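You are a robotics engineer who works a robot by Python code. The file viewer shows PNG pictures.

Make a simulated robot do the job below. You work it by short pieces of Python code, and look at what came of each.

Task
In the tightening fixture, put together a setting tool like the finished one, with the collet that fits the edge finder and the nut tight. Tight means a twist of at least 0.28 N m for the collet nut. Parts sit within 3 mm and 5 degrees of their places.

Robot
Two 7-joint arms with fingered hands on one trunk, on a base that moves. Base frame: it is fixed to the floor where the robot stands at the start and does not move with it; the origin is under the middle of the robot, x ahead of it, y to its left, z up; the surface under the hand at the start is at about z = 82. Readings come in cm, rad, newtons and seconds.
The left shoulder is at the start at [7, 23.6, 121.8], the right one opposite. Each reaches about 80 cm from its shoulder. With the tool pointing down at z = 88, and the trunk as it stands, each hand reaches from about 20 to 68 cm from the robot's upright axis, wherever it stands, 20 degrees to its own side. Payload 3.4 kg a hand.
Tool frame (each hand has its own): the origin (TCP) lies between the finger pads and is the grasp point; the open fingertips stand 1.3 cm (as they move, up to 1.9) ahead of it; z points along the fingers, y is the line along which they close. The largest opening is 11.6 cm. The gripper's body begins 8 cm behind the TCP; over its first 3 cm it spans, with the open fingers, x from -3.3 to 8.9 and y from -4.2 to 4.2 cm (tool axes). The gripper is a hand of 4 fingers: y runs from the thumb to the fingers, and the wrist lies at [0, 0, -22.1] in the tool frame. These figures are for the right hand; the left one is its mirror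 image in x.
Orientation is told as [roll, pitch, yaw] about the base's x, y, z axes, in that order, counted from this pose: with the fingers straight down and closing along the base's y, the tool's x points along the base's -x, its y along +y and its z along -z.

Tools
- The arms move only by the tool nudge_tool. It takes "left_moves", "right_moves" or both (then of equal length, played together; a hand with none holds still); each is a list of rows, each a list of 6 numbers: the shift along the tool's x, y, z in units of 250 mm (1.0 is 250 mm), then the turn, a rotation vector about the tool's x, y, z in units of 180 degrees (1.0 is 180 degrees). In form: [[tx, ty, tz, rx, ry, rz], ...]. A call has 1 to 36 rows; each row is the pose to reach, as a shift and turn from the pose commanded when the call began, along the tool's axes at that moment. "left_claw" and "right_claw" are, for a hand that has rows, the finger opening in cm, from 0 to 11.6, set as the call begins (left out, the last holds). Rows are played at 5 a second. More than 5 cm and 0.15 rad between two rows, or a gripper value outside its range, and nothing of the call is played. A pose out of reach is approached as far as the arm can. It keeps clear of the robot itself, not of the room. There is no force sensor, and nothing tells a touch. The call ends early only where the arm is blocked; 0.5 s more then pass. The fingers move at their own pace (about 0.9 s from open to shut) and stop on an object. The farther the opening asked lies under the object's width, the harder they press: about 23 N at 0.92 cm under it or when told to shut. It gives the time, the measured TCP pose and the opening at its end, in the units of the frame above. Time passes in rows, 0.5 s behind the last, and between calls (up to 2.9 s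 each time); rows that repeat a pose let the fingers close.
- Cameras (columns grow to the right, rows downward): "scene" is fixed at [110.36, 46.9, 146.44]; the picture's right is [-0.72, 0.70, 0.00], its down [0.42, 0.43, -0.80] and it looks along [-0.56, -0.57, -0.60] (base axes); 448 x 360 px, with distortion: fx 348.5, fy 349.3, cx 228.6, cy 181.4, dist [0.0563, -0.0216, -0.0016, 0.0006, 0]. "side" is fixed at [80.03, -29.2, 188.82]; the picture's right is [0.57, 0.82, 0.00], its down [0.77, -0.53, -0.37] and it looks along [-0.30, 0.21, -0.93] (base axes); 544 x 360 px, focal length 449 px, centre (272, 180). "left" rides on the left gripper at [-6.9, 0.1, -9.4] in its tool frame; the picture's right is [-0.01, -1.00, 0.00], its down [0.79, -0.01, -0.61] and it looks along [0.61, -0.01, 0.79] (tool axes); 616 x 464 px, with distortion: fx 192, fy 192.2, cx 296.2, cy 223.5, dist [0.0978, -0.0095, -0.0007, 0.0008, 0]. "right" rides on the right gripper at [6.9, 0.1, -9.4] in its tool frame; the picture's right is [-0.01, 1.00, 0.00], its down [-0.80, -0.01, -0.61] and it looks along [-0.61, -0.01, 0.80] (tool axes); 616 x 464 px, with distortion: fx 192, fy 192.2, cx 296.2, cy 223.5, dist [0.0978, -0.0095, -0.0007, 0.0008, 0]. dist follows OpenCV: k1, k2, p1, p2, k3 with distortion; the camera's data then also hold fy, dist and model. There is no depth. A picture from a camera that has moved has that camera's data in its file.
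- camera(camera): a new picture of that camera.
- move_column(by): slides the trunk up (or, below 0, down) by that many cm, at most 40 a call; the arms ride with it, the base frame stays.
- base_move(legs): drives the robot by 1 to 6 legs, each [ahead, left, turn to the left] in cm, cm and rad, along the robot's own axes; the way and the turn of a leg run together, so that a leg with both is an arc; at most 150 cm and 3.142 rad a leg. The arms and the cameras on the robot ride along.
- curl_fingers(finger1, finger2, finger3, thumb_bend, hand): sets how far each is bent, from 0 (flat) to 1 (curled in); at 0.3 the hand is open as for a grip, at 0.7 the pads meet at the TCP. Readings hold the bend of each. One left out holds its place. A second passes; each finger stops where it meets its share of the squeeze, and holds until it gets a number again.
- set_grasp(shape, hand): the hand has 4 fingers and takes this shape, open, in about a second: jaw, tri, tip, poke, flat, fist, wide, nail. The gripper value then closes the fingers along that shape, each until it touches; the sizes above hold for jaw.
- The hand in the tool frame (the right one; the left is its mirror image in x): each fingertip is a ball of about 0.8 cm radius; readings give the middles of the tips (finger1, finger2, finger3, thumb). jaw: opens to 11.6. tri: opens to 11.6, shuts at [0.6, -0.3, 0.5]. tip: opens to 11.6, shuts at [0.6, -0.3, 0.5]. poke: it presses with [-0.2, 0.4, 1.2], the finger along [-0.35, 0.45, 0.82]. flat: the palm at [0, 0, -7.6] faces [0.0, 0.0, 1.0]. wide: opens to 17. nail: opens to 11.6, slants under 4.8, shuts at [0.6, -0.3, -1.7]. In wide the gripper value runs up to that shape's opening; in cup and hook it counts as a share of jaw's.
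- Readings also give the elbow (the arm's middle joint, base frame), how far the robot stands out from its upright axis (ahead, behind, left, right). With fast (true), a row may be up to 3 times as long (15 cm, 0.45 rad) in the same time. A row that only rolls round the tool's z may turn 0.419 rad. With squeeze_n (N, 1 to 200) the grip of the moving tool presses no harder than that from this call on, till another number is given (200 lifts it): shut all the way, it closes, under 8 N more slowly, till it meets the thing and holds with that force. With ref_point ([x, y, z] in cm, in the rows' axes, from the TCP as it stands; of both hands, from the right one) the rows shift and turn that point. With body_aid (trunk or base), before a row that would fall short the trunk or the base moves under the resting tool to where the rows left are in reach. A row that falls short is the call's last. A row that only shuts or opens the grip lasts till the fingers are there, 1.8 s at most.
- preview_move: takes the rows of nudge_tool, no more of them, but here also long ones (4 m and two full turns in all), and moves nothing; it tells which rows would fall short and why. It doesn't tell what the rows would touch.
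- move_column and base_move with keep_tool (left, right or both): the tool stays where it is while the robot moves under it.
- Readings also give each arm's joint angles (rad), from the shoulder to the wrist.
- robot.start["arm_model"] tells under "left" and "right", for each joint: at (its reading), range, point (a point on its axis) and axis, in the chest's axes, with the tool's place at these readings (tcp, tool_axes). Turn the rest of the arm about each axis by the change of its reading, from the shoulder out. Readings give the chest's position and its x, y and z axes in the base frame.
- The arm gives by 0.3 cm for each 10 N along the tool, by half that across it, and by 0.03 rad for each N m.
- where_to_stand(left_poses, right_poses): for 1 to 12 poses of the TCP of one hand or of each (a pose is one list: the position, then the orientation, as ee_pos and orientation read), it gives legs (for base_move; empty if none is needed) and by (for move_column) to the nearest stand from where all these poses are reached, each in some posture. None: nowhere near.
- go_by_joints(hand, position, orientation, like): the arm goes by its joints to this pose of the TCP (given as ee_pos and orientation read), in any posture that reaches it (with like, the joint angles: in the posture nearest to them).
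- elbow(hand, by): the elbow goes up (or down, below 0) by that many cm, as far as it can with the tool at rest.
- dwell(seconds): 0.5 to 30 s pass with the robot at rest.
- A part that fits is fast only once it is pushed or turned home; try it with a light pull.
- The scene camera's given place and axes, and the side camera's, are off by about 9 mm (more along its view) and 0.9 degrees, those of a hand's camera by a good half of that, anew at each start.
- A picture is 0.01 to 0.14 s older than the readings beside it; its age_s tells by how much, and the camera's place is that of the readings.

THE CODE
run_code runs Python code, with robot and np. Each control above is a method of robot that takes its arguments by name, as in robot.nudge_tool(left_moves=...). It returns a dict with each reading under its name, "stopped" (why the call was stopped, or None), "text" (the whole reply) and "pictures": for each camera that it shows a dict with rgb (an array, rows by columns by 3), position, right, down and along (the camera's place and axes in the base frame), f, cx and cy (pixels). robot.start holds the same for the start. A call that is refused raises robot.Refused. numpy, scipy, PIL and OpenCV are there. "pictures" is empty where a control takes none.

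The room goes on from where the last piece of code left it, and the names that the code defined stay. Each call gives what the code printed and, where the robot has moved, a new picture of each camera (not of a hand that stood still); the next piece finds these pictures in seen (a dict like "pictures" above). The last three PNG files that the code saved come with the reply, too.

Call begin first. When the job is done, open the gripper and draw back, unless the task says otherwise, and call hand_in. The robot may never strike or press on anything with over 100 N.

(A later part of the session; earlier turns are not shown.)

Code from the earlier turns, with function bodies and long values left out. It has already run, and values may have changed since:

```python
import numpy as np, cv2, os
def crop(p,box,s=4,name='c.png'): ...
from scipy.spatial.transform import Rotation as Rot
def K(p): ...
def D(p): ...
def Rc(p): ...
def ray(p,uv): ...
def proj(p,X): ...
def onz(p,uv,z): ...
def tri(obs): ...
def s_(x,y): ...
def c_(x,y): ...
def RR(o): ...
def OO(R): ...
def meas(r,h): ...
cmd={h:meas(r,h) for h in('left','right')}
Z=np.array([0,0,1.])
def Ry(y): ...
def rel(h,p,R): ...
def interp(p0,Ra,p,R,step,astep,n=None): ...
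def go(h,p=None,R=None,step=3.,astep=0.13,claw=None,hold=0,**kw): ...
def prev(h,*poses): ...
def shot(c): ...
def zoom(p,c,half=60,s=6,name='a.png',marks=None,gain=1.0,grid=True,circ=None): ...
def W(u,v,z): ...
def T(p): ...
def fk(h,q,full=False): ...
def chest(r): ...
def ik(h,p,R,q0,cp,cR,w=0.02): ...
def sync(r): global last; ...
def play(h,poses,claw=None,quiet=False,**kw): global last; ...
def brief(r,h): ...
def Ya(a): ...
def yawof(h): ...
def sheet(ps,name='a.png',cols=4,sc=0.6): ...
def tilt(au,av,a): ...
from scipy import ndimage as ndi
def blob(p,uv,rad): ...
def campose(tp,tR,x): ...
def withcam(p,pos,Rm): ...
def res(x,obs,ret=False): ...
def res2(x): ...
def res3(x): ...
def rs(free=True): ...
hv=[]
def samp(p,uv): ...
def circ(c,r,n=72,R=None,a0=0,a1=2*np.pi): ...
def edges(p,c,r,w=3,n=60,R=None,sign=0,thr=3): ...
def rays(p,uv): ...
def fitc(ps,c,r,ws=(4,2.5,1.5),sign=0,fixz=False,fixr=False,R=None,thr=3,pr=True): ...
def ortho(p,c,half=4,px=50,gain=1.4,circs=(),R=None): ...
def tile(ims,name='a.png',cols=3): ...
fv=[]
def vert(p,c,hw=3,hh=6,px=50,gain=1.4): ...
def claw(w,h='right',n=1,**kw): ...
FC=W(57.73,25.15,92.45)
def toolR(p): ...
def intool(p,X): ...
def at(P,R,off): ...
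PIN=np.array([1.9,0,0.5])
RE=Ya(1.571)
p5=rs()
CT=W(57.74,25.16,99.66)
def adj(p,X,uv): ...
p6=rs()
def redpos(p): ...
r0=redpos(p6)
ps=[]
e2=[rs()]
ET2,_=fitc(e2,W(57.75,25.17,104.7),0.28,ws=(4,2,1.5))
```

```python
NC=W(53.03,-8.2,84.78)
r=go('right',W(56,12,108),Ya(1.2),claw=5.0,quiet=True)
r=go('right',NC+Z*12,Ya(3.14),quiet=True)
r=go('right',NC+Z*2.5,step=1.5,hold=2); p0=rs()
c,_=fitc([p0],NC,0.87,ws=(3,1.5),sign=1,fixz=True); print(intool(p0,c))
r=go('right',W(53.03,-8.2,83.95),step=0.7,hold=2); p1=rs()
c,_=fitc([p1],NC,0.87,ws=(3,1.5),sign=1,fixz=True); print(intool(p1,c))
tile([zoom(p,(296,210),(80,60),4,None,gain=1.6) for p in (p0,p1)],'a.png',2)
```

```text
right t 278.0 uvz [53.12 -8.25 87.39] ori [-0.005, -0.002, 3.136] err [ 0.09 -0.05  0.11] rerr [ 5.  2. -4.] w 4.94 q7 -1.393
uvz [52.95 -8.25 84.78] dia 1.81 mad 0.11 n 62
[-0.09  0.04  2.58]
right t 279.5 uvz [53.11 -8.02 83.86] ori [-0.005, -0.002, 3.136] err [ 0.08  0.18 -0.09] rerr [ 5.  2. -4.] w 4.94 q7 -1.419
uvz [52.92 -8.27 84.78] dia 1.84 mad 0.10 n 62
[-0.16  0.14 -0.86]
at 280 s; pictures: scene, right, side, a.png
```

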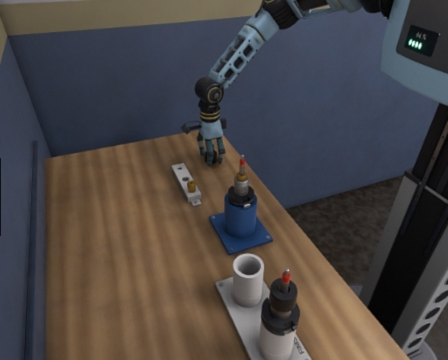

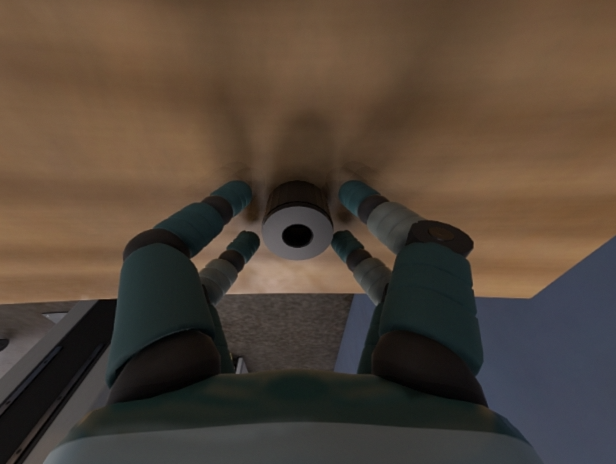

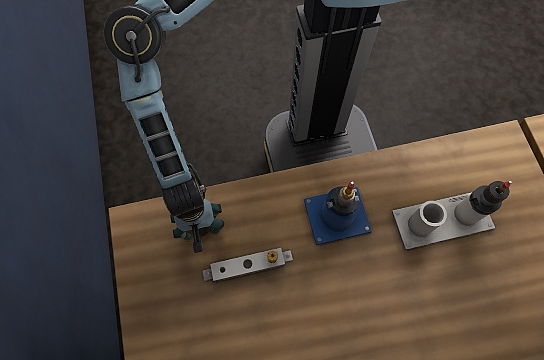

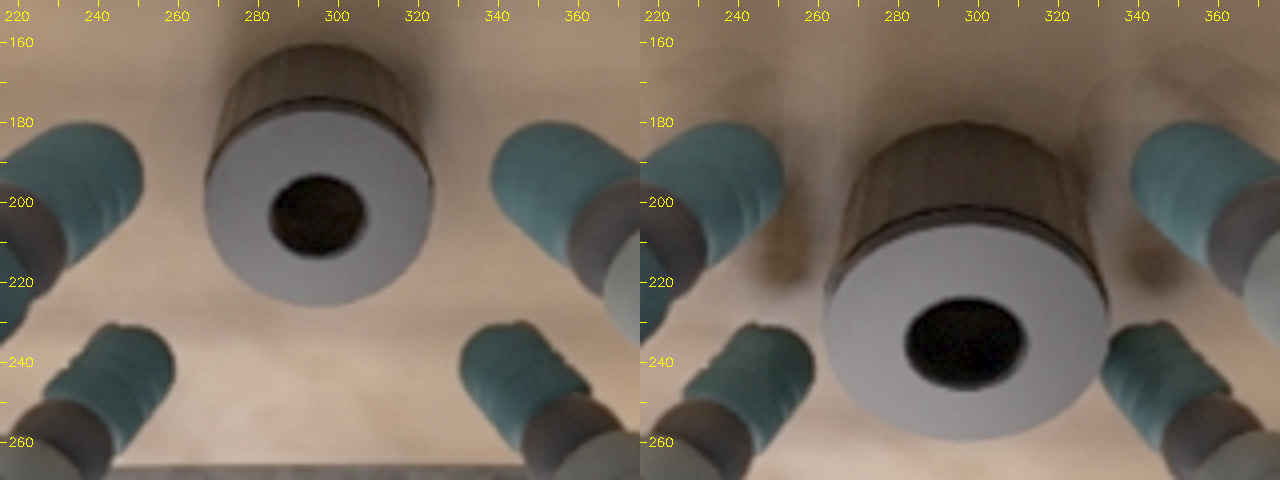

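```python
r=go('right',W(52.93,-8.3,83.95),step=0.7,hold=1)
r=claw(0,n=5,squeeze_n=12); p1=rs()
r=go('right',cmd['right'][0]+Z*2,step=0.5,hold=1); p2=rs(); print(r['right_fingertips'])
def nut_in_hand(p,z0=-0.85,pr=True):
    c0=p['tp']+p['tR']@np.array([0,0,z0])
    c,_=fitc([p],c0,0.91,ws=(5,3,1.5),sign=1,fixz=True,pr=False)
    c2,r2=fitc([p],c,2.03,ws=(2,1.5),fixz=True,pr=False)
    if pr: print('hole',intool(p,c),'rim',intool(p,c2),round(2*r2,2))
    return c
nut_in_hand(p1);nut_in_hand(p2)
tile([zoom(p,(296,220),(60,50),5,None,gain=1.6) for p in (p1,p2)],'a.png',2)
```

```text
right t 280.1 uvz [52.98 -8.22 83.84] ori [-0.005, 0.0, 3.138] err [ 0.05  0.08 -0.11] rerr [ 5. -0. -2.] w 4.94 q7 -1.424
claw 0 -> 2.38 [[1.92, 1.81, 0.48], [-1.85, 1.83, 0.42], [-1.9, -1.98, 0.4], [1.93, -1.9, 0.46]] [0.63, 0.62, 0.62, 0.62]
right t 283.5 uvz [52.87 -8.37 85.91] ori [-0.005, 0.0, 3.136] err [-0.06 -0.07 -0.04] rerr [ 5. -0. -4.] w 2.38 q7 -1.405
[[1.92, 1.81, 0.48], [-1.85, 1.83, 0.42], [-1.94, -1.83, 0.4], [1.94, -1.76, 0.42]]
hole [-0.23 -0.05 -0.85] rim [-0.22 -0.05 -0.85] 4.22
hole [-0.24 -0.03 -0.85] rim [-0.23 -0.04 -0.85] 4.24
at 284 s; pictures: scene, right, side, a.png
```

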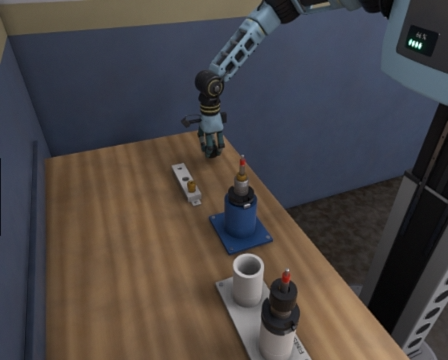

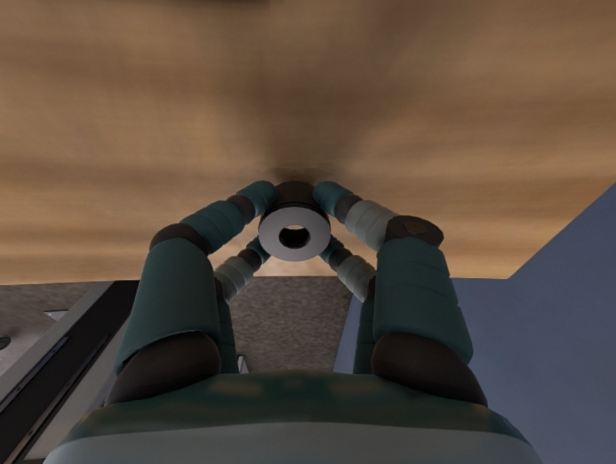

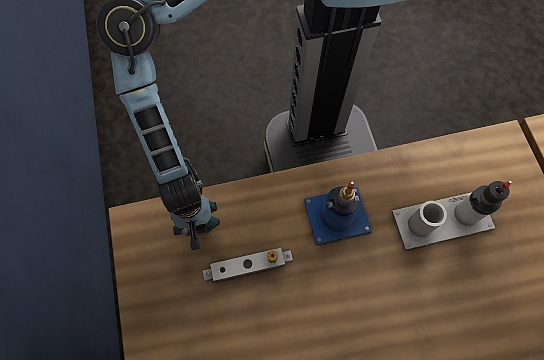

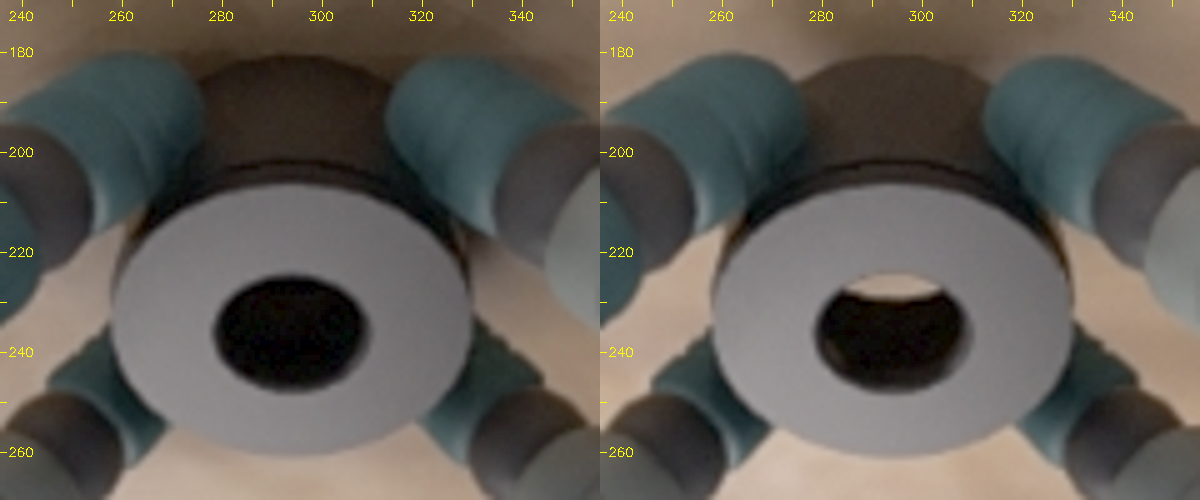

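```python
AX=W(57.74,25.16,0)
NOFF=np.array([-0.05,-0.04,0])
def ax(z,a): return at(AX+Z*z,Ya(a),NOFF)
r=go('right',W(53,-8.3,110),step=2,quiet=True)
r=go('right',ax(110,4.0),Ya(4.0),step=2,quiet=True)
r=go('right',ax(109,5.3),Ya(5.3),step=2,hold=2); p1=rs()
c,_=fitc([p1],FC,3.97,ws=(3,1.5),fixz=True); print('fixture in tool',intool(p1,c))
r=go('right',ax(107.3,5.3),step=0.6,hold=2); p2=rs()
c,_=fitc([p2],FC,3.97,ws=(3,1.5),fixz=True); print('fixture in tool',intool(p2,c))
nut_in_hand(p2,-1.08)
tile([zoom(p,(296,190),(60,80),5,None,gain=1.6) for p in (p1,p2)],'a.png',2)
sc=shot('scene'); zoom(sc,(240,160),(30,35),12,'b.png',gain=1.3)
```

```text
right t 294.6 uvz [ 57.73  25.26 108.96] ori [-0.005, -0.001, -0.988] err [-0.01  0.03 -0.04] rerr [-4.  4. -5.] w 2.3 q7 -2.564
uvz [57.76 25.13 92.45] dia 7.88 mad 0.10 n 57
fixture in tool [-0.06  0.01 16.49]
right t 296.2 uvz [ 57.68  25.31 107.17] ori [-0.005, -0.001, -0.988] err [-0.07  0.09 -0.13] rerr [-4.  4. -5.] w 2.3 q7 -2.571
uvz [57.72 25.22 92.45] dia 7.90 mad 0.12 n 59
fixture in tool [-0.04  0.06 14.75]
hole [ 0.07 -0.02 -1.08] rim [-0.   -0.05 -1.08] 4.12
at 296 s; pictures: scene, right, side, a.png, b.png
```

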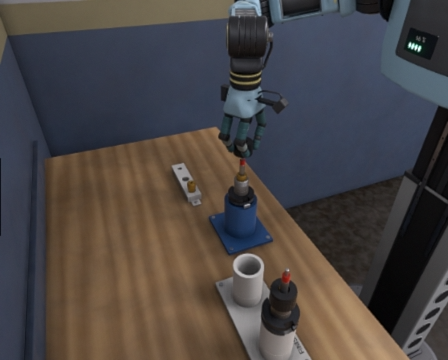

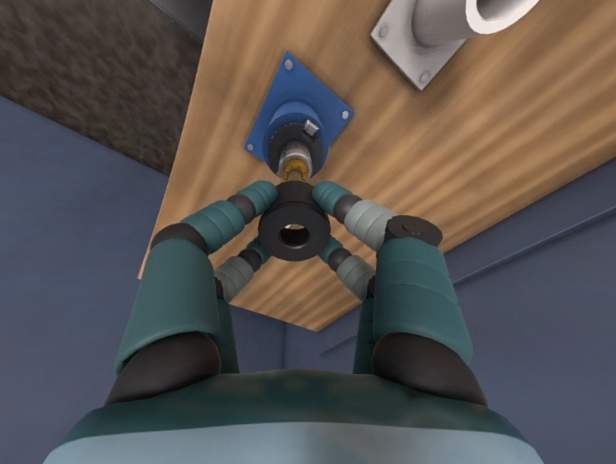

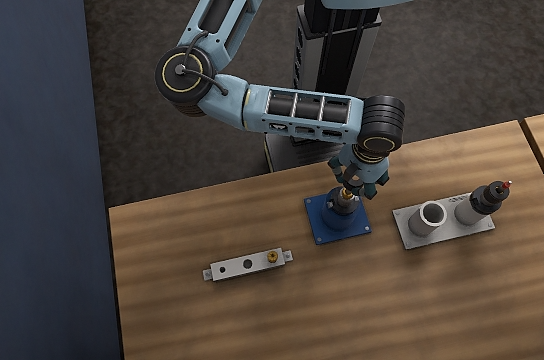

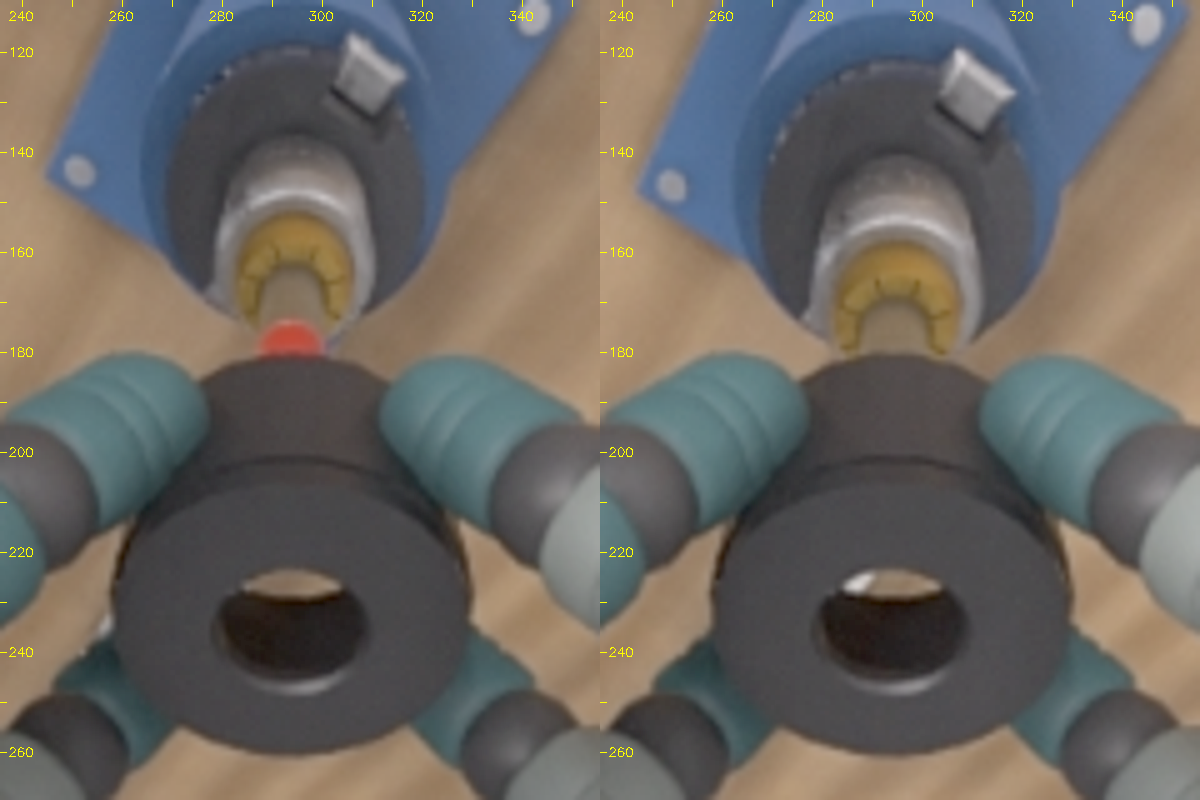

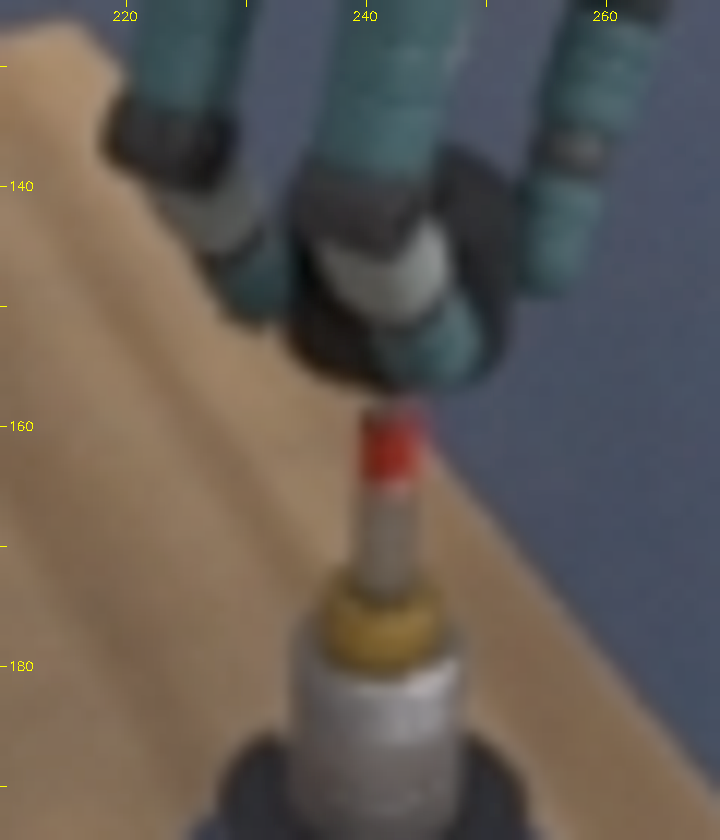

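```python
NOFF=np.array([0.0,-0.04,0])
ps=[]
for z in (103.3,102.0,100.8):
    r=go('right',ax(z,5.3),step=0.5,hold=1); p=rs(); ps.append(p); nut_in_hand(p,-1.08)
    if abs(p['mp'][2]-z if 'mp' in p else r['right_ee_pos'][2]-z)>0.3: break
tile([zoom(p,(296,210),(45,70),5,None,gain=1.6) for p in ps],'a.png',3)
```

```text
right t 298.9 uvz [ 57.72  25.23 103.26] ori [-0.005, -0.001, -0.988] err [-0.05  0.05 -0.04] rerr [-4.  4. -5.] w 2.3 q7 -2.588
hole [ 0.07 -0.03 -1.08] rim [-0.   -0.05 -1.08] 4.12
right t 300.3 uvz [ 57.86  25.18 101.95] ori [-0.005, -0.001, -0.988] err [ 0.09 -0.   -0.05] rerr [-4.  4. -5.] w 2.3 q7 -2.594
hole [-0.   -0.05 -1.08] rim [-0.   -0.05 -1.08] 4.12
right t 301.8 uvz [ 57.79  25.17 100.77] ori [-0.005, -0.001, -0.988] err [ 0.01 -0.01 -0.03] rerr [-4.  4. -5.] w 2.35 q7 -2.599
hole [-0.05 -0.07 -1.08] rim [-0.01 -0.06 -1.08] 4.14
at 302 s; pictures: scene, right, side, a.png
```

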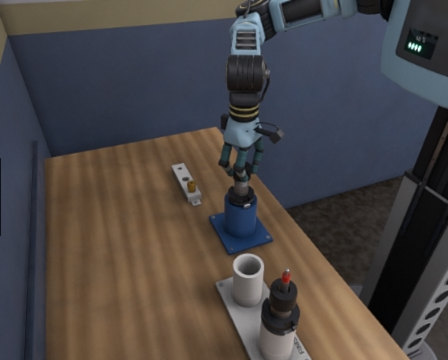

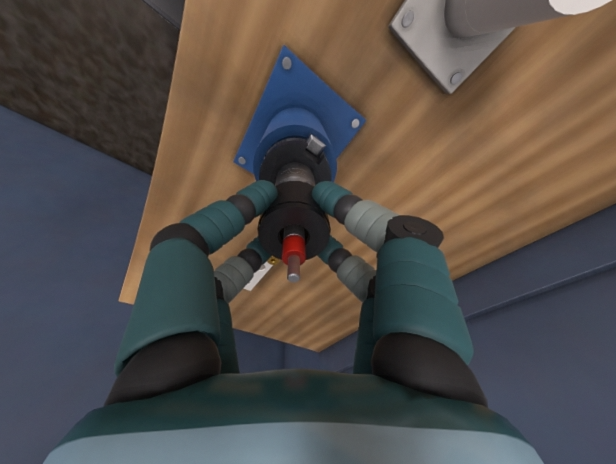

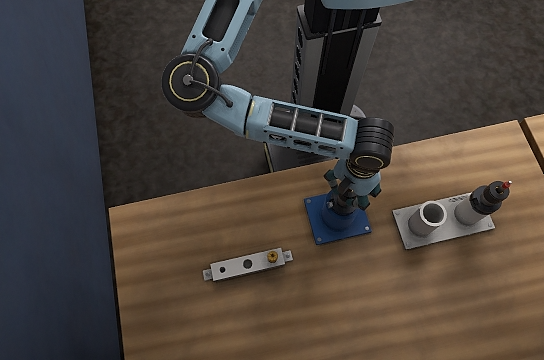

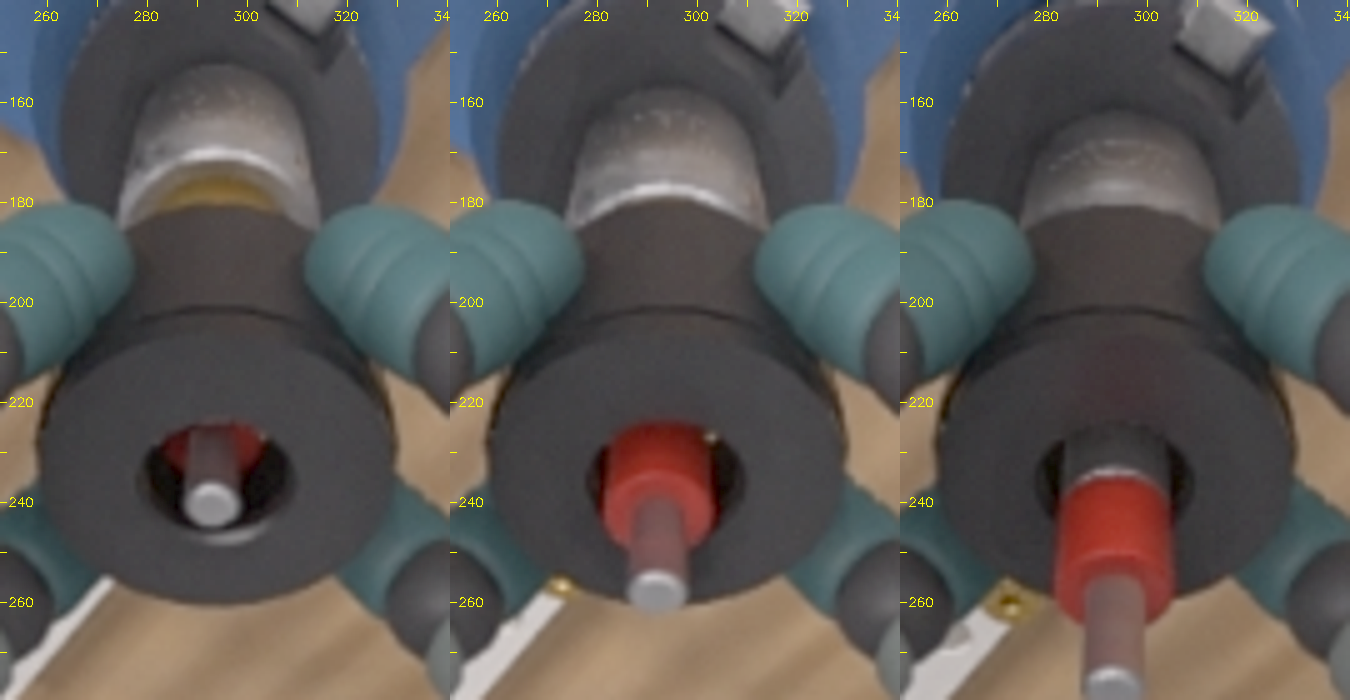

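```python
def tipz(p):
    # z of the edge finder's tip in the tool frame, assuming it is on the tool's axis
    zg=p['tp'][2]-104.77
    c0=p['tp']+p['tR']@np.array([0,0,zg])
    c,rr=fitc([p],c0,0.27,ws=(6,3,1.5),fixz=True,pr=False,sign=-1)
    o=p['position'];d=intool(p,c)-intool(p,o);oo=intool(p,o);t=-oo[0]/d[0]
    return (oo+t*d)[1:],proj(p,c)[0]
print(tipz(ps[-1]))
ps=[]
for z in np.arange(100.5,99.0,-0.2):
    r=go('right',ax(z,5.3),step=0.5,hold=1); p=rs(False); ps.append(p); print(round(p['tp'][2]-z,2),tipz(p)); nut_in_hand(p,-1.08)
    if p['tp'][2]-z>0.17: break
tile([zoom(p,(296,240),(45,80),4,None,gain=1.6) for p in ps[-4:]],'a.png',4)
```

```text
(array([-0.08, -3.85]), array([293.05, 276.55]))
right t 302.8 uvz [ 57.79  25.02 100.48] ori [-0.005, -0.001, -0.988] err [ 0.02 -0.16 -0.02] rerr [-4.  4. -5.] w 2.36 q7 -2.602
-0.03 (array([-0.03, -4.16]), array([294.21, 282.36]))
hole [-0.03 -0.07 -1.08] rim [-0.   -0.07 -1.08] 4.13
right t 303.9 uvz [ 57.8   25.16 100.18] ori [-0.005, -0.001, -0.988] err [ 0.03 -0.02 -0.12] rerr [-4.  4. -5.] w 2.37 q7 -2.601
-0.13 (array([ 0.  , -4.49]), array([294.89, 289.  ]))
hole [-0.04 -0.07 -1.08] rim [-0.02 -0.06 -1.08] 4.15
right t 304.9 uvz [ 57.74  25.27 100.18] ori [-0.005, -0.001, -0.988] err [-0.03  0.09  0.08] rerr [-4.  4. -5.] w 2.37 q7 -2.601
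0.0 (array([-0.12, -4.61]), array([291.92, 291.73]))
hole [-0.03 -0.07 -1.08] rim [-0.02 -0.07 -1.08] 4.15
right t 306.0 uvz [57.71 25.1  99.93] ori [-0.005, -0.001, -0.988] err [-0.06 -0.08  0.03] rerr [-4.  4. -5.] w 2.37 q7 -2.602
0.02 (array([-0.27, -4.84]), array([288.34, 296.8 ]))
hole [-0.03 -0.07 -1.08] rim [-0.02 -0.07 -1.08] 4.15
right t 307.0 uvz [57.93 25.23 99.68] ori [-0.005, 0.001, -0.988] err [ 0.15  0.05 -0.02] rerr [-2.  5. -5.] w 2.35 q7 -2.606
-0.01 (array([-0.54, -5.19]), array([281.32, 305.03]))
hole [-0.03 -0.07 -1.08] rim [-0.02 -0.06 -1.08] 4.14
right t 308.1 uvz [57.82 25.23 99.59] ori [-0.005, 0.001, -0.988] err [0.05 0.05 0.09] rerr [-2.  5. -5.] w 2.33 q7 -2.606
0.03 (array([-0.1 , -5.32]), array([292.26, 308.  ]))
hole [-0.05 -0.05 -1.08] rim [-0.02 -0.05 -1.08] 4.1
right t 309.1 uvz [57.83 25.23 99.57] ori [-0.005, 0.001, -0.988] err [0.06 0.05 0.27] rerr [-2.  5. -5.] w 2.37 q7 -2.609
0.2 (array([-0.22, -5.3 ]), array([289.41, 307.53]))
hole [-0.07 -0.05 -1.08] rim [-0.04 -0.05 -1.08] 4.11
at 309 s; pictures: scene, right, side, a.png
```

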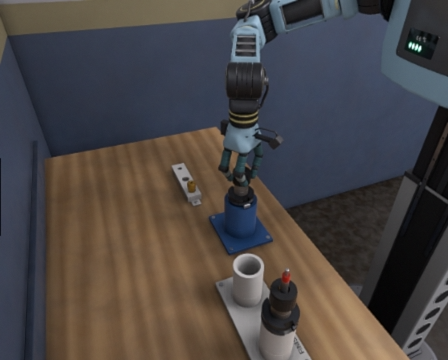

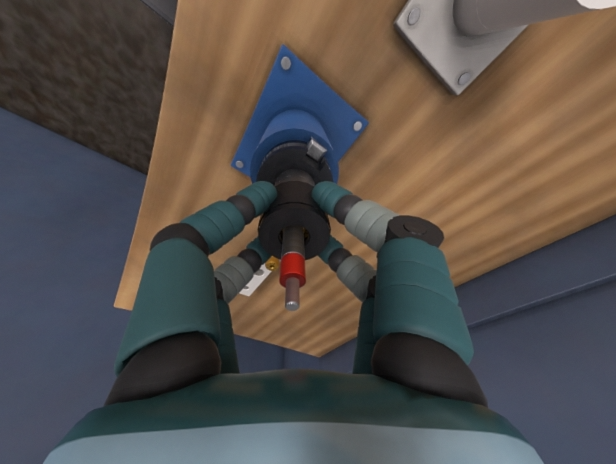

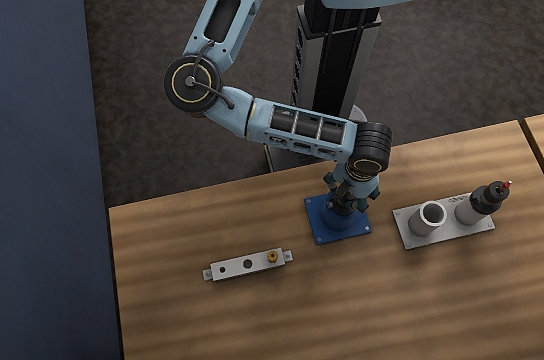

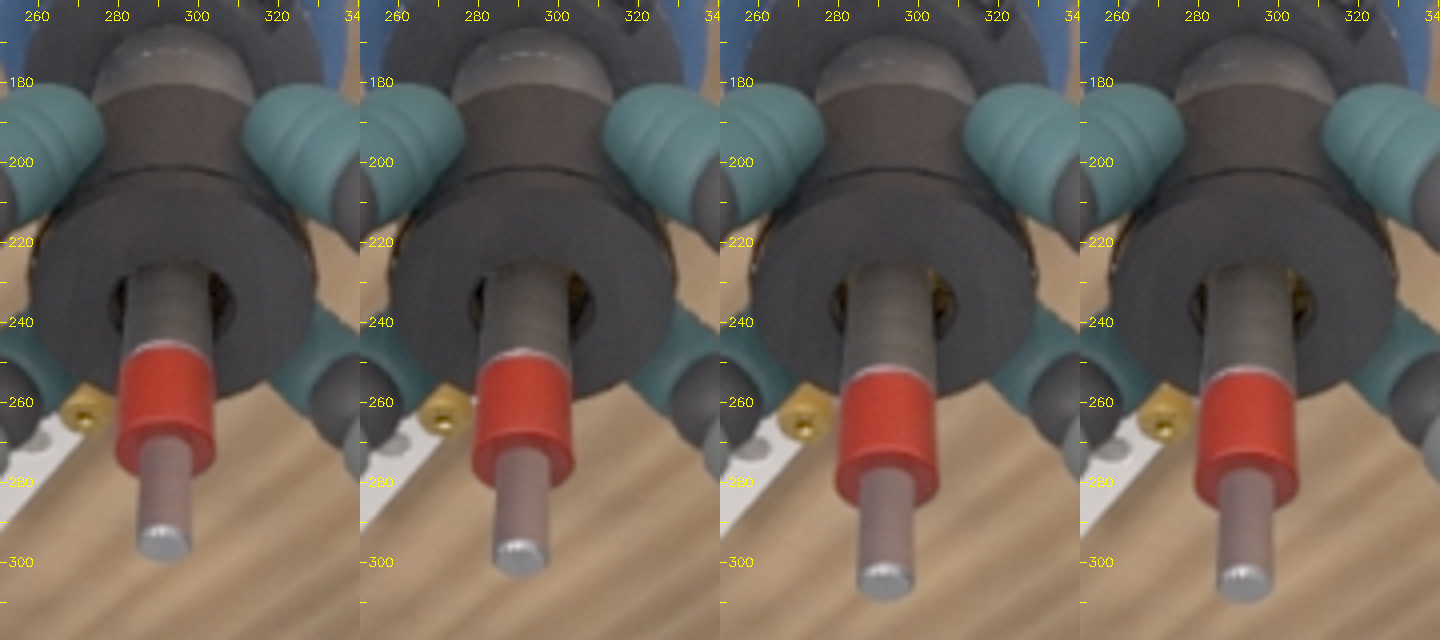

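```python
def redc(p):
    a=np.asarray(p['rgb']).astype(float)[215:330,265:325]
    m=(a[...,0]>1.7*a[...,1])&(a[...,0]>35)&(a[...,1]<1.5*a[...,2]+5); lab,n=ndi.label(m)
    k=np.argmax(np.bincount(lab.ravel())[1:])+1; ys,xs=np.nonzero(ndi.binary_fill_holes(lab==k)); return round(float(xs.mean()+265),1),round(float(ys.mean()+215),1),int(ys.min()+215)
for p in ps: print(round(p['tp'][2],2),redc(p))
log=[]
def turn(a0,a1,z,da=0.2,hold=1):
    n=max(1,int(np.ceil(abs(a1-a0)/da)));z0=cmd['right'][0][2]
    poses=[(ax(z0+(z-z0)*i/n,a0+(a1-a0)*i/n),Ya(a0+(a1-a0)*i/n)) for i in range(1,n+1)]
    r=play('right',poses+[poses[-1]]*hold,quiet=True); p=rs(False)
    lag=1000*Rot.from_matrix(p['tR']@cmd['right'][1].T).as_rotvec()
    print('a %.2f'%a1,'uvz',T(p['tp']),'zc %.2f'%z,'lag',np.round(T(lag)),'red',redc(p),'w',r['right_width'],'tips y',[t[1] for t in r['right_fingertips']],'x',[t[0] for t in r['right_fingertips']],'q7',r['right_joint angles'][6])
    log.append((a1,z,p)); return p
a=5.3;qs=[]
for a1,z in ((4.9,99.35),(4.0,99.32),(3.0,99.3),(2.0,99.27),(1.0,99.24),(0.1,99.2)):
    qs.append(turn(a,a1,z)); a=a1
    if Rot.from_matrix(qs[-1]['tR']@cmd['right'][1].T).as_rotvec()[2]>0.02: break
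tile([zoom(p,(296,240),(55,80),4,None,gain=1.8) for p in qs],'a.png',3)
```

```text
100.47 (294.3, 252.1, 238)
100.17 (292.6, 256.0, 242)
100.1 (292.5, 259.1, 245)
99.92 (291.9, 261.0, 246)
99.69 (291.2, 263.6, 249)
99.53 (292.3, 267.9, 253)
99.5 (292.2, 268.3, 253)
a 4.90 uvz [57.9  25.14 99.53] zc 99.35 lag [-2.  5. -2.] red (291.9, 268.5, 253) w 2.36 tips y [1.69, 1.75, -1.83, -1.76] x [1.89, -1.83, -1.94, 1.94] q7 -2.22
a 4.00 uvz [57.79 25.29 99.43] zc 99.32 lag [-3. -3. -5.] red (293.7, 269.5, 254) w 2.37 tips y [1.82, 1.75, -1.83, -1.76] x [1.93, -1.83, -1.94, 1.94] q7 -1.335
a 3.00 uvz [57.7  25.23 99.41] zc 99.30 lag [-0. -3. -1.] red (295.1, 267.7, 254) w 2.37 tips y [1.82, 1.75, -1.8, -1.76] x [1.93, -1.83, -1.82, 1.94] q7 -0.365
a 2.00 uvz [57.75 25.16 99.36] zc 99.27 lag [-4. -3. -2.] red (295.3, 267.2, 254) w 2.36 tips y [1.82, 1.75, -1.8, -1.76] x [1.93, -1.83, -1.82, 1.94] q7 0.6
a 1.00 uvz [57.74 25.24 99.34] zc 99.24 lag [-6.  1.  4.] red (295.6, 268.7, 253) w 2.36 tips y [1.82, 1.75, -1.8, -1.76] x [1.93, -1.83, -1.82, 1.94] q7 1.52
a 0.10 uvz [57.74 25.22 99.33] zc 99.20 lag [-2.  6. -1.] red (294.1, 269.2, 254) w 2.33 tips y [1.82, 1.75, -1.8, -1.76] x [1.93, -1.83, -1.82, 1.94] q7 2.407
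at 320 s; pictures: scene, right, side, a.png
```

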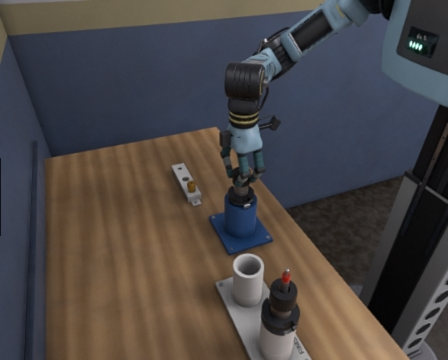

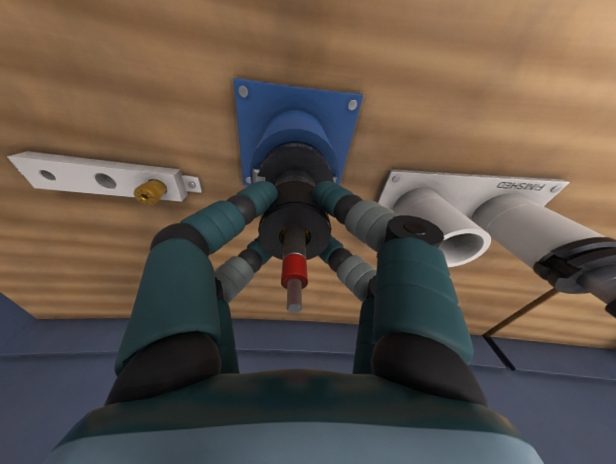

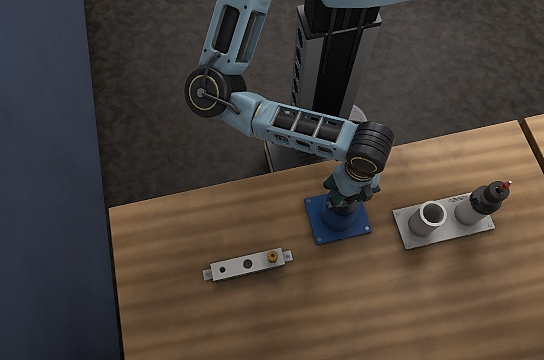

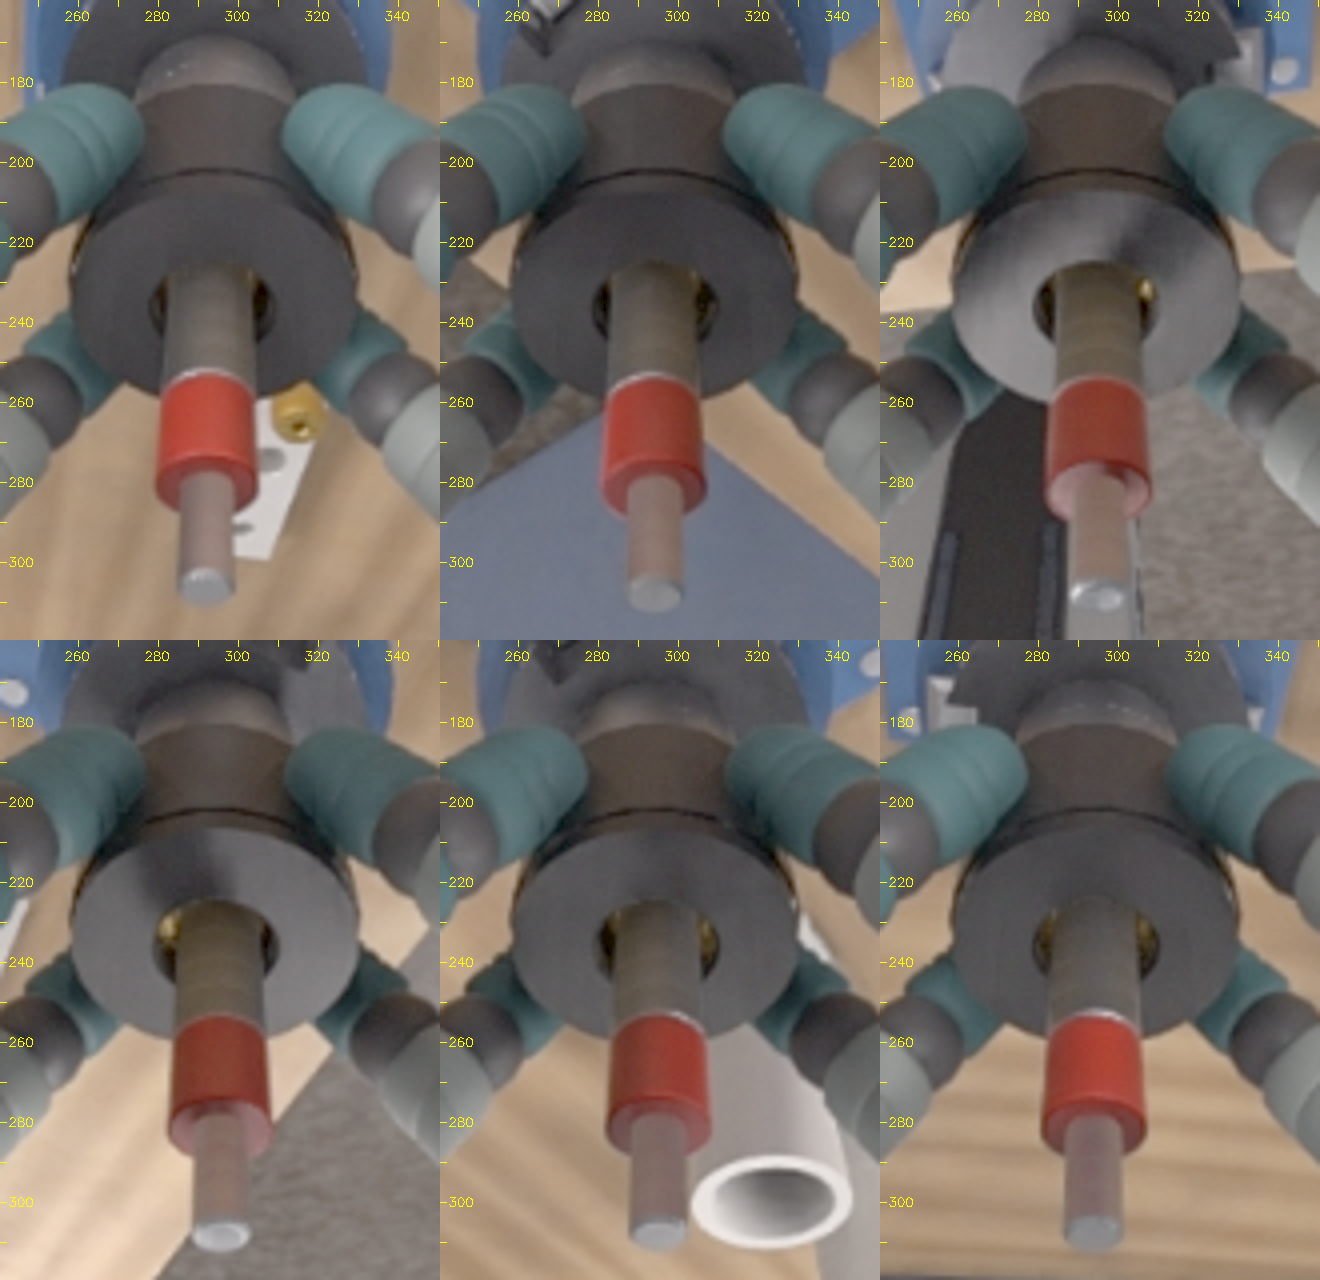

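```python
def rewind(a0,a1,z):
    r=go('right',ax(z,a0),quiet=True)
    claw(4.8,n=3); po=rs()
    n=int(np.ceil(abs(a1-a0)/0.3))
    poses=[(ax(z,a0+(a1-a0)*i/n),Ya(a0+(a1-a0)*i/n)) for i in range(1,n+1)]
    pm=None
    for k in range(0,n,9):
        r=play('right',poses[k:k+9]+[poses[min(k+8,n-1)]],quiet=True)
        if k==0: pm=rs()
    p=rs()
    c,rr=fitc([po,pm,p],AX+Z*(z+1.05),2.06,ws=(3,2,1.5))
    return po,pm,p
NOFF=np.array([0.0,-0.02,0]); AX=W(57.75,25.17,0)
o1=rewind(0.1,5.4,99.33)
claw(0,n=4,squeeze_n=12)
a=5.4;qs=[]
for a1,z in ((5.0,99.25),(4.0,99.2),(3.0,99.17),(2.0,99.14),(1.0,99.11),(0.1,99.08)):
    qs.append(turn(a,a1,z)); a=a1
    if Rot.from_matrix(qs[-1]['tR']@cmd['right'][1].T).as_rotvec()[2]>0.013: break
tile([zoom(p,(296,240),(55,80),4,None,gain=1.8) for p in qs],'a.png',3)
```

```text
claw 4.8 -> 4.84 [[1.91, 3.13, 0.47], [-1.91, 3.08, 0.46], [-1.95, -3.24, 0.45], [1.8, -3.13, 0.4]] [0.53, 0.53, 0.53, 0.53]
uvz [ 57.76  25.15 100.32] dia 4.34 mad 0.58 n 166
claw 0 -> 2.38 [[1.87, 1.77, 0.4], [-1.91, 1.84, 0.38], [-1.93, -1.86, 0.51], [1.92, -1.71, 0.27]] [0.63, 0.62, 0.63, 0.62]
a 5.00 uvz [57.83 25.21 99.28] zc 99.25 lag [-2.  4.  3.] red (293.4, 272.6, 257) w 2.4 tips y [1.77, 1.84, -1.86, -1.71] x [1.87, -1.91, -1.93, 1.92] q7 -2.307
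a 4.00 uvz [57.85 25.15 99.27] zc 99.20 lag [-1.  5.  2.] red (293.3, 273.8, 258) w 2.39 tips y [1.77, 1.84, -1.86, -1.81] x [1.87, -1.91, -1.93, 1.96] q7 -1.33
a 3.00 uvz [57.75 25.12 99.25] zc 99.17 lag [ 1.  2. -3.] red (295.2, 272.2, 258) w 2.39 tips y [1.77, 1.84, -1.86, -1.81] x [1.87, -1.91, -1.93, 1.96] q7 -0.346
a 2.00 uvz [57.76 25.14 99.11] zc 99.14 lag [ 3. -0. -1.] red (295.4, 272.1, 258) w 2.4 tips y [1.77, 1.84, -1.86, -1.81] x [1.87, -1.91, -1.93, 1.96] q7 0.618
a 1.00 uvz [57.63 25.18 99.06] zc 99.11 lag [-1. -2. -2.] red (296.0, 273.5, 258) w 2.38 tips y [1.77, 1.84, -1.86, -1.81] x [1.87, -1.91, -1.93, 1.96] q7 1.574
a 0.10 uvz [57.72 25.17 99.09] zc 99.08 lag [-4.  4.  1.] red (294.0, 274.0, 258) w 2.38 tips y [1.77, 1.84, -1.86, -1.81] x [1.87, -1.91, -1.93, 1.96] q7 2.414
at 339 s; pictures: scene, side, a.png
```

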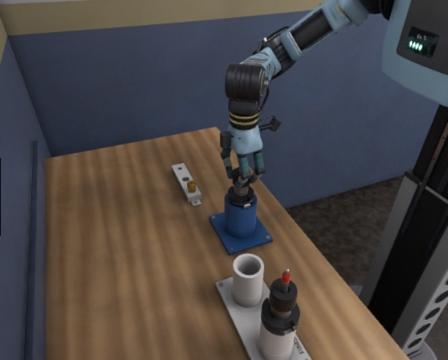

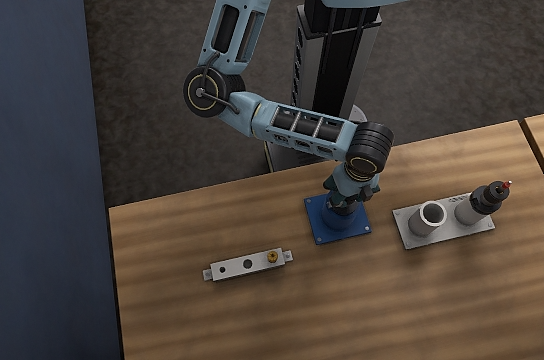

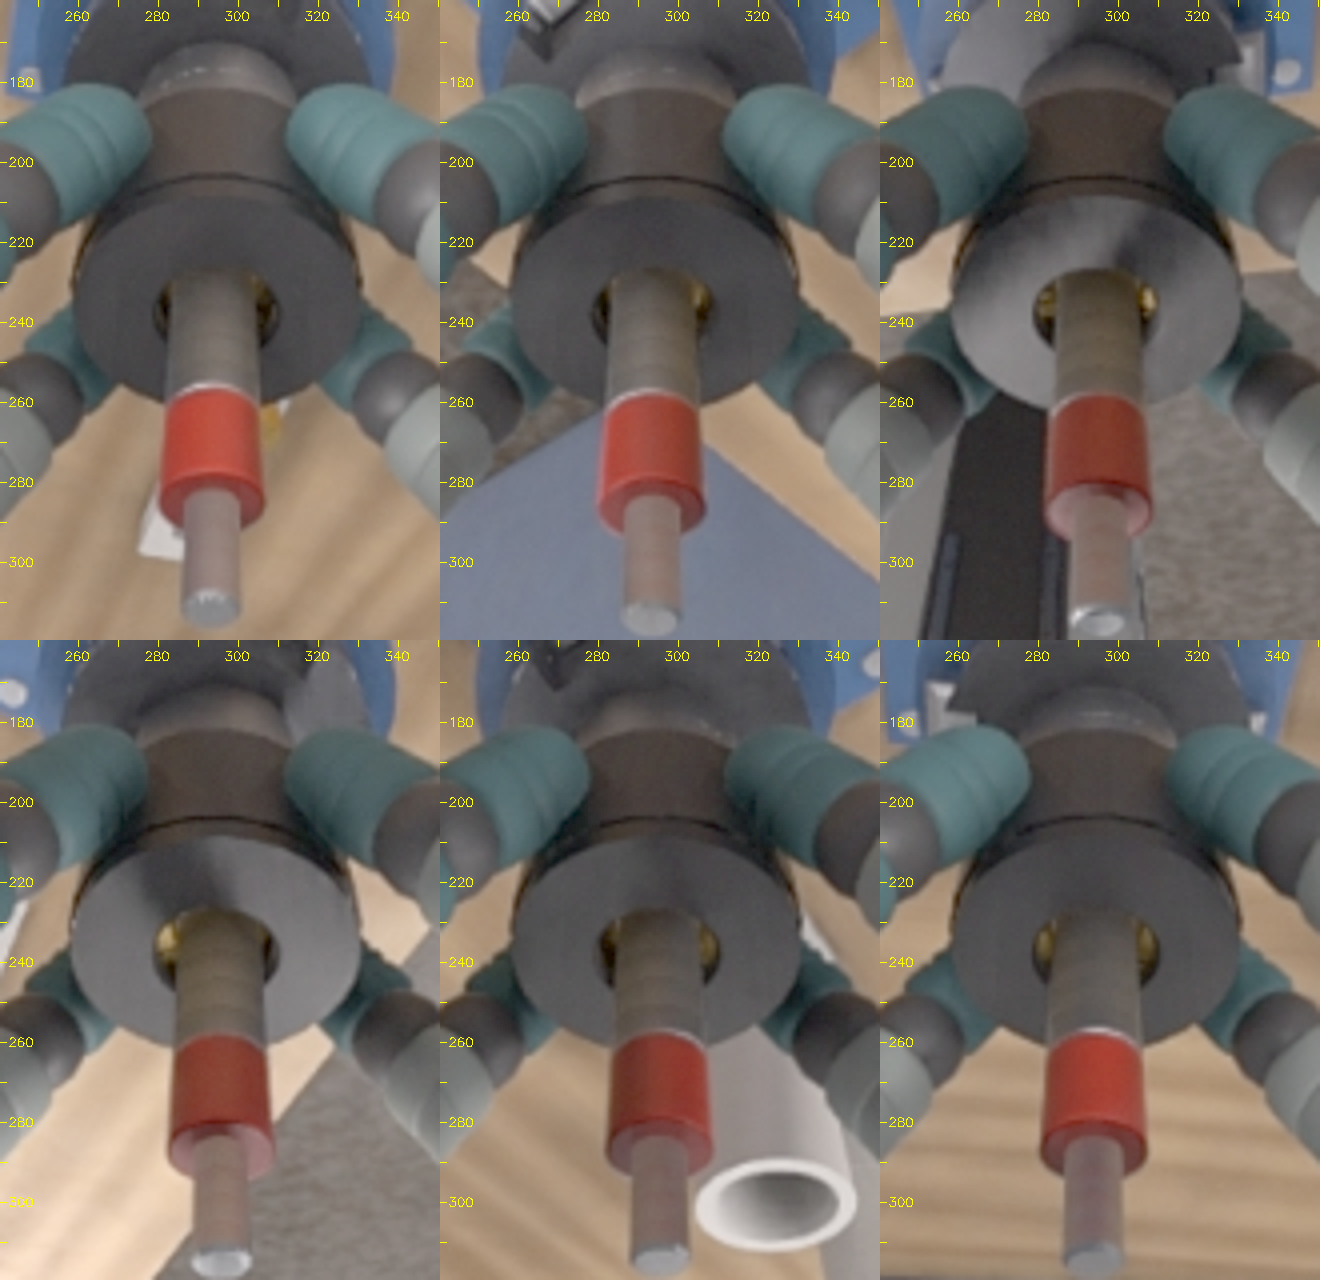

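```python
o2=rewind(0.1,5.4,99.2)
claw(0,n=4,squeeze_n=12)
a=5.4;qs=[]
for a1 in np.arange(4.9,0,-0.6):
    qs.append(turn(a,a1,99.12-(5.4-a1)*0.025)); a=a1
    if Rot.from_matrix(qs[-1]['tR']@cmd['right'][1].T).as_rotvec()[2]>0.011: break
tile([zoom(p,(296,235),(55,75),3,None,gain=1.8) for p in qs],'a.png',5)
```

```text
claw 4.8 -> 4.85 [[1.88, 3.15, 0.43], [-1.89, 3.18, 0.36], [-1.86, -3.22, 0.49], [1.78, -3.25, 0.38]] [0.54, 0.53, 0.53, 0.53]
uvz [ 57.74  25.16 100.16] dia 4.34 mad 0.51 n 174
claw 0 -> 2.57 [[1.92, 1.93, 0.42], [-1.85, 1.74, 0.38], [-1.87, -1.86, 0.4], [1.85, -2.0, 0.42]] [0.63, 0.64, 0.63, 0.61]
a 4.90 uvz [57.86 25.1  99.11] zc 99.11 lag [2. 4. 2.] red (292.1, 272.9, 257) w 2.52 tips y [1.93, 1.74, -1.91, -2.0] x [1.92, -1.85, -1.88, 1.85] q7 -2.208
a 4.30 uvz [57.8  25.03 99.12] zc 99.09 lag [-3.  2. -7.] red (292.9, 274.1, 259) w 2.6 tips y [1.78, 1.74, -1.8, -1.99] x [1.94, -1.85, -1.87, 2.03] q7 -1.609
a 3.70 uvz [57.75 25.08 99.14] zc 99.08 lag [ 1.  2. -3.] red (293.2, 274.4, 258) w 2.6 tips y [1.78, 1.74, -1.8, -1.99] x [1.94, -1.85, -1.87, 2.03] q7 -1.025
a 3.10 uvz [57.68 25.11 99.12] zc 99.06 lag [1. 1. 4.] red (294.5, 272.4, 258) w 2.57 tips y [1.78, 1.74, -1.8, -2.04] x [1.94, -1.85, -1.87, 1.94] q7 -0.447
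a 2.50 uvz [57.68 25.25 99.  ] zc 99.05 lag [ 1.  2. -2.] red (295.8, 271.9, 258) w 2.56 tips y [1.78, 1.74, -1.8, -2.02] x [1.94, -1.85, -1.87, 1.7] q7 0.14
a 1.90 uvz [57.68 25.28 99.01] zc 99.03 lag [ 2. -0. -4.] red (296.1, 273.5, 258) w 2.56 tips y [1.78, 1.74, -1.8, -1.92] x [1.94, -1.85, -1.87, 1.91] q7 0.719
a 1.30 uvz [57.72 25.28 99.05] zc 99.02 lag [ 3. -1.  1.] red (295.6, 271.6, 258) w 2.56 tips y [1.78, 1.74, -1.8, -2.02] x [1.94, -1.85, -1.87, 1.86] q7 1.29
a 0.70 uvz [57.79 25.29 99.05] zc 99.00 lag [-0. -1. -4.] red (295.2, 274.3, 258) w 2.52 tips y [1.73, 1.74, -1.8, -1.97] x [1.94, -1.85, -1.87, 1.77] q7 1.864
a 0.10 uvz [57.83 25.22 98.94] zc 98.99 lag [-4. -0.  2.] red (293.1, 274.8, 259) w 2.62 tips y [1.73, 1.74, -1.8, -1.96] x [1.94, -1.85, -1.87, 1.91] q7 2.419
at 362 s; pictures: scene, side, a.png
```

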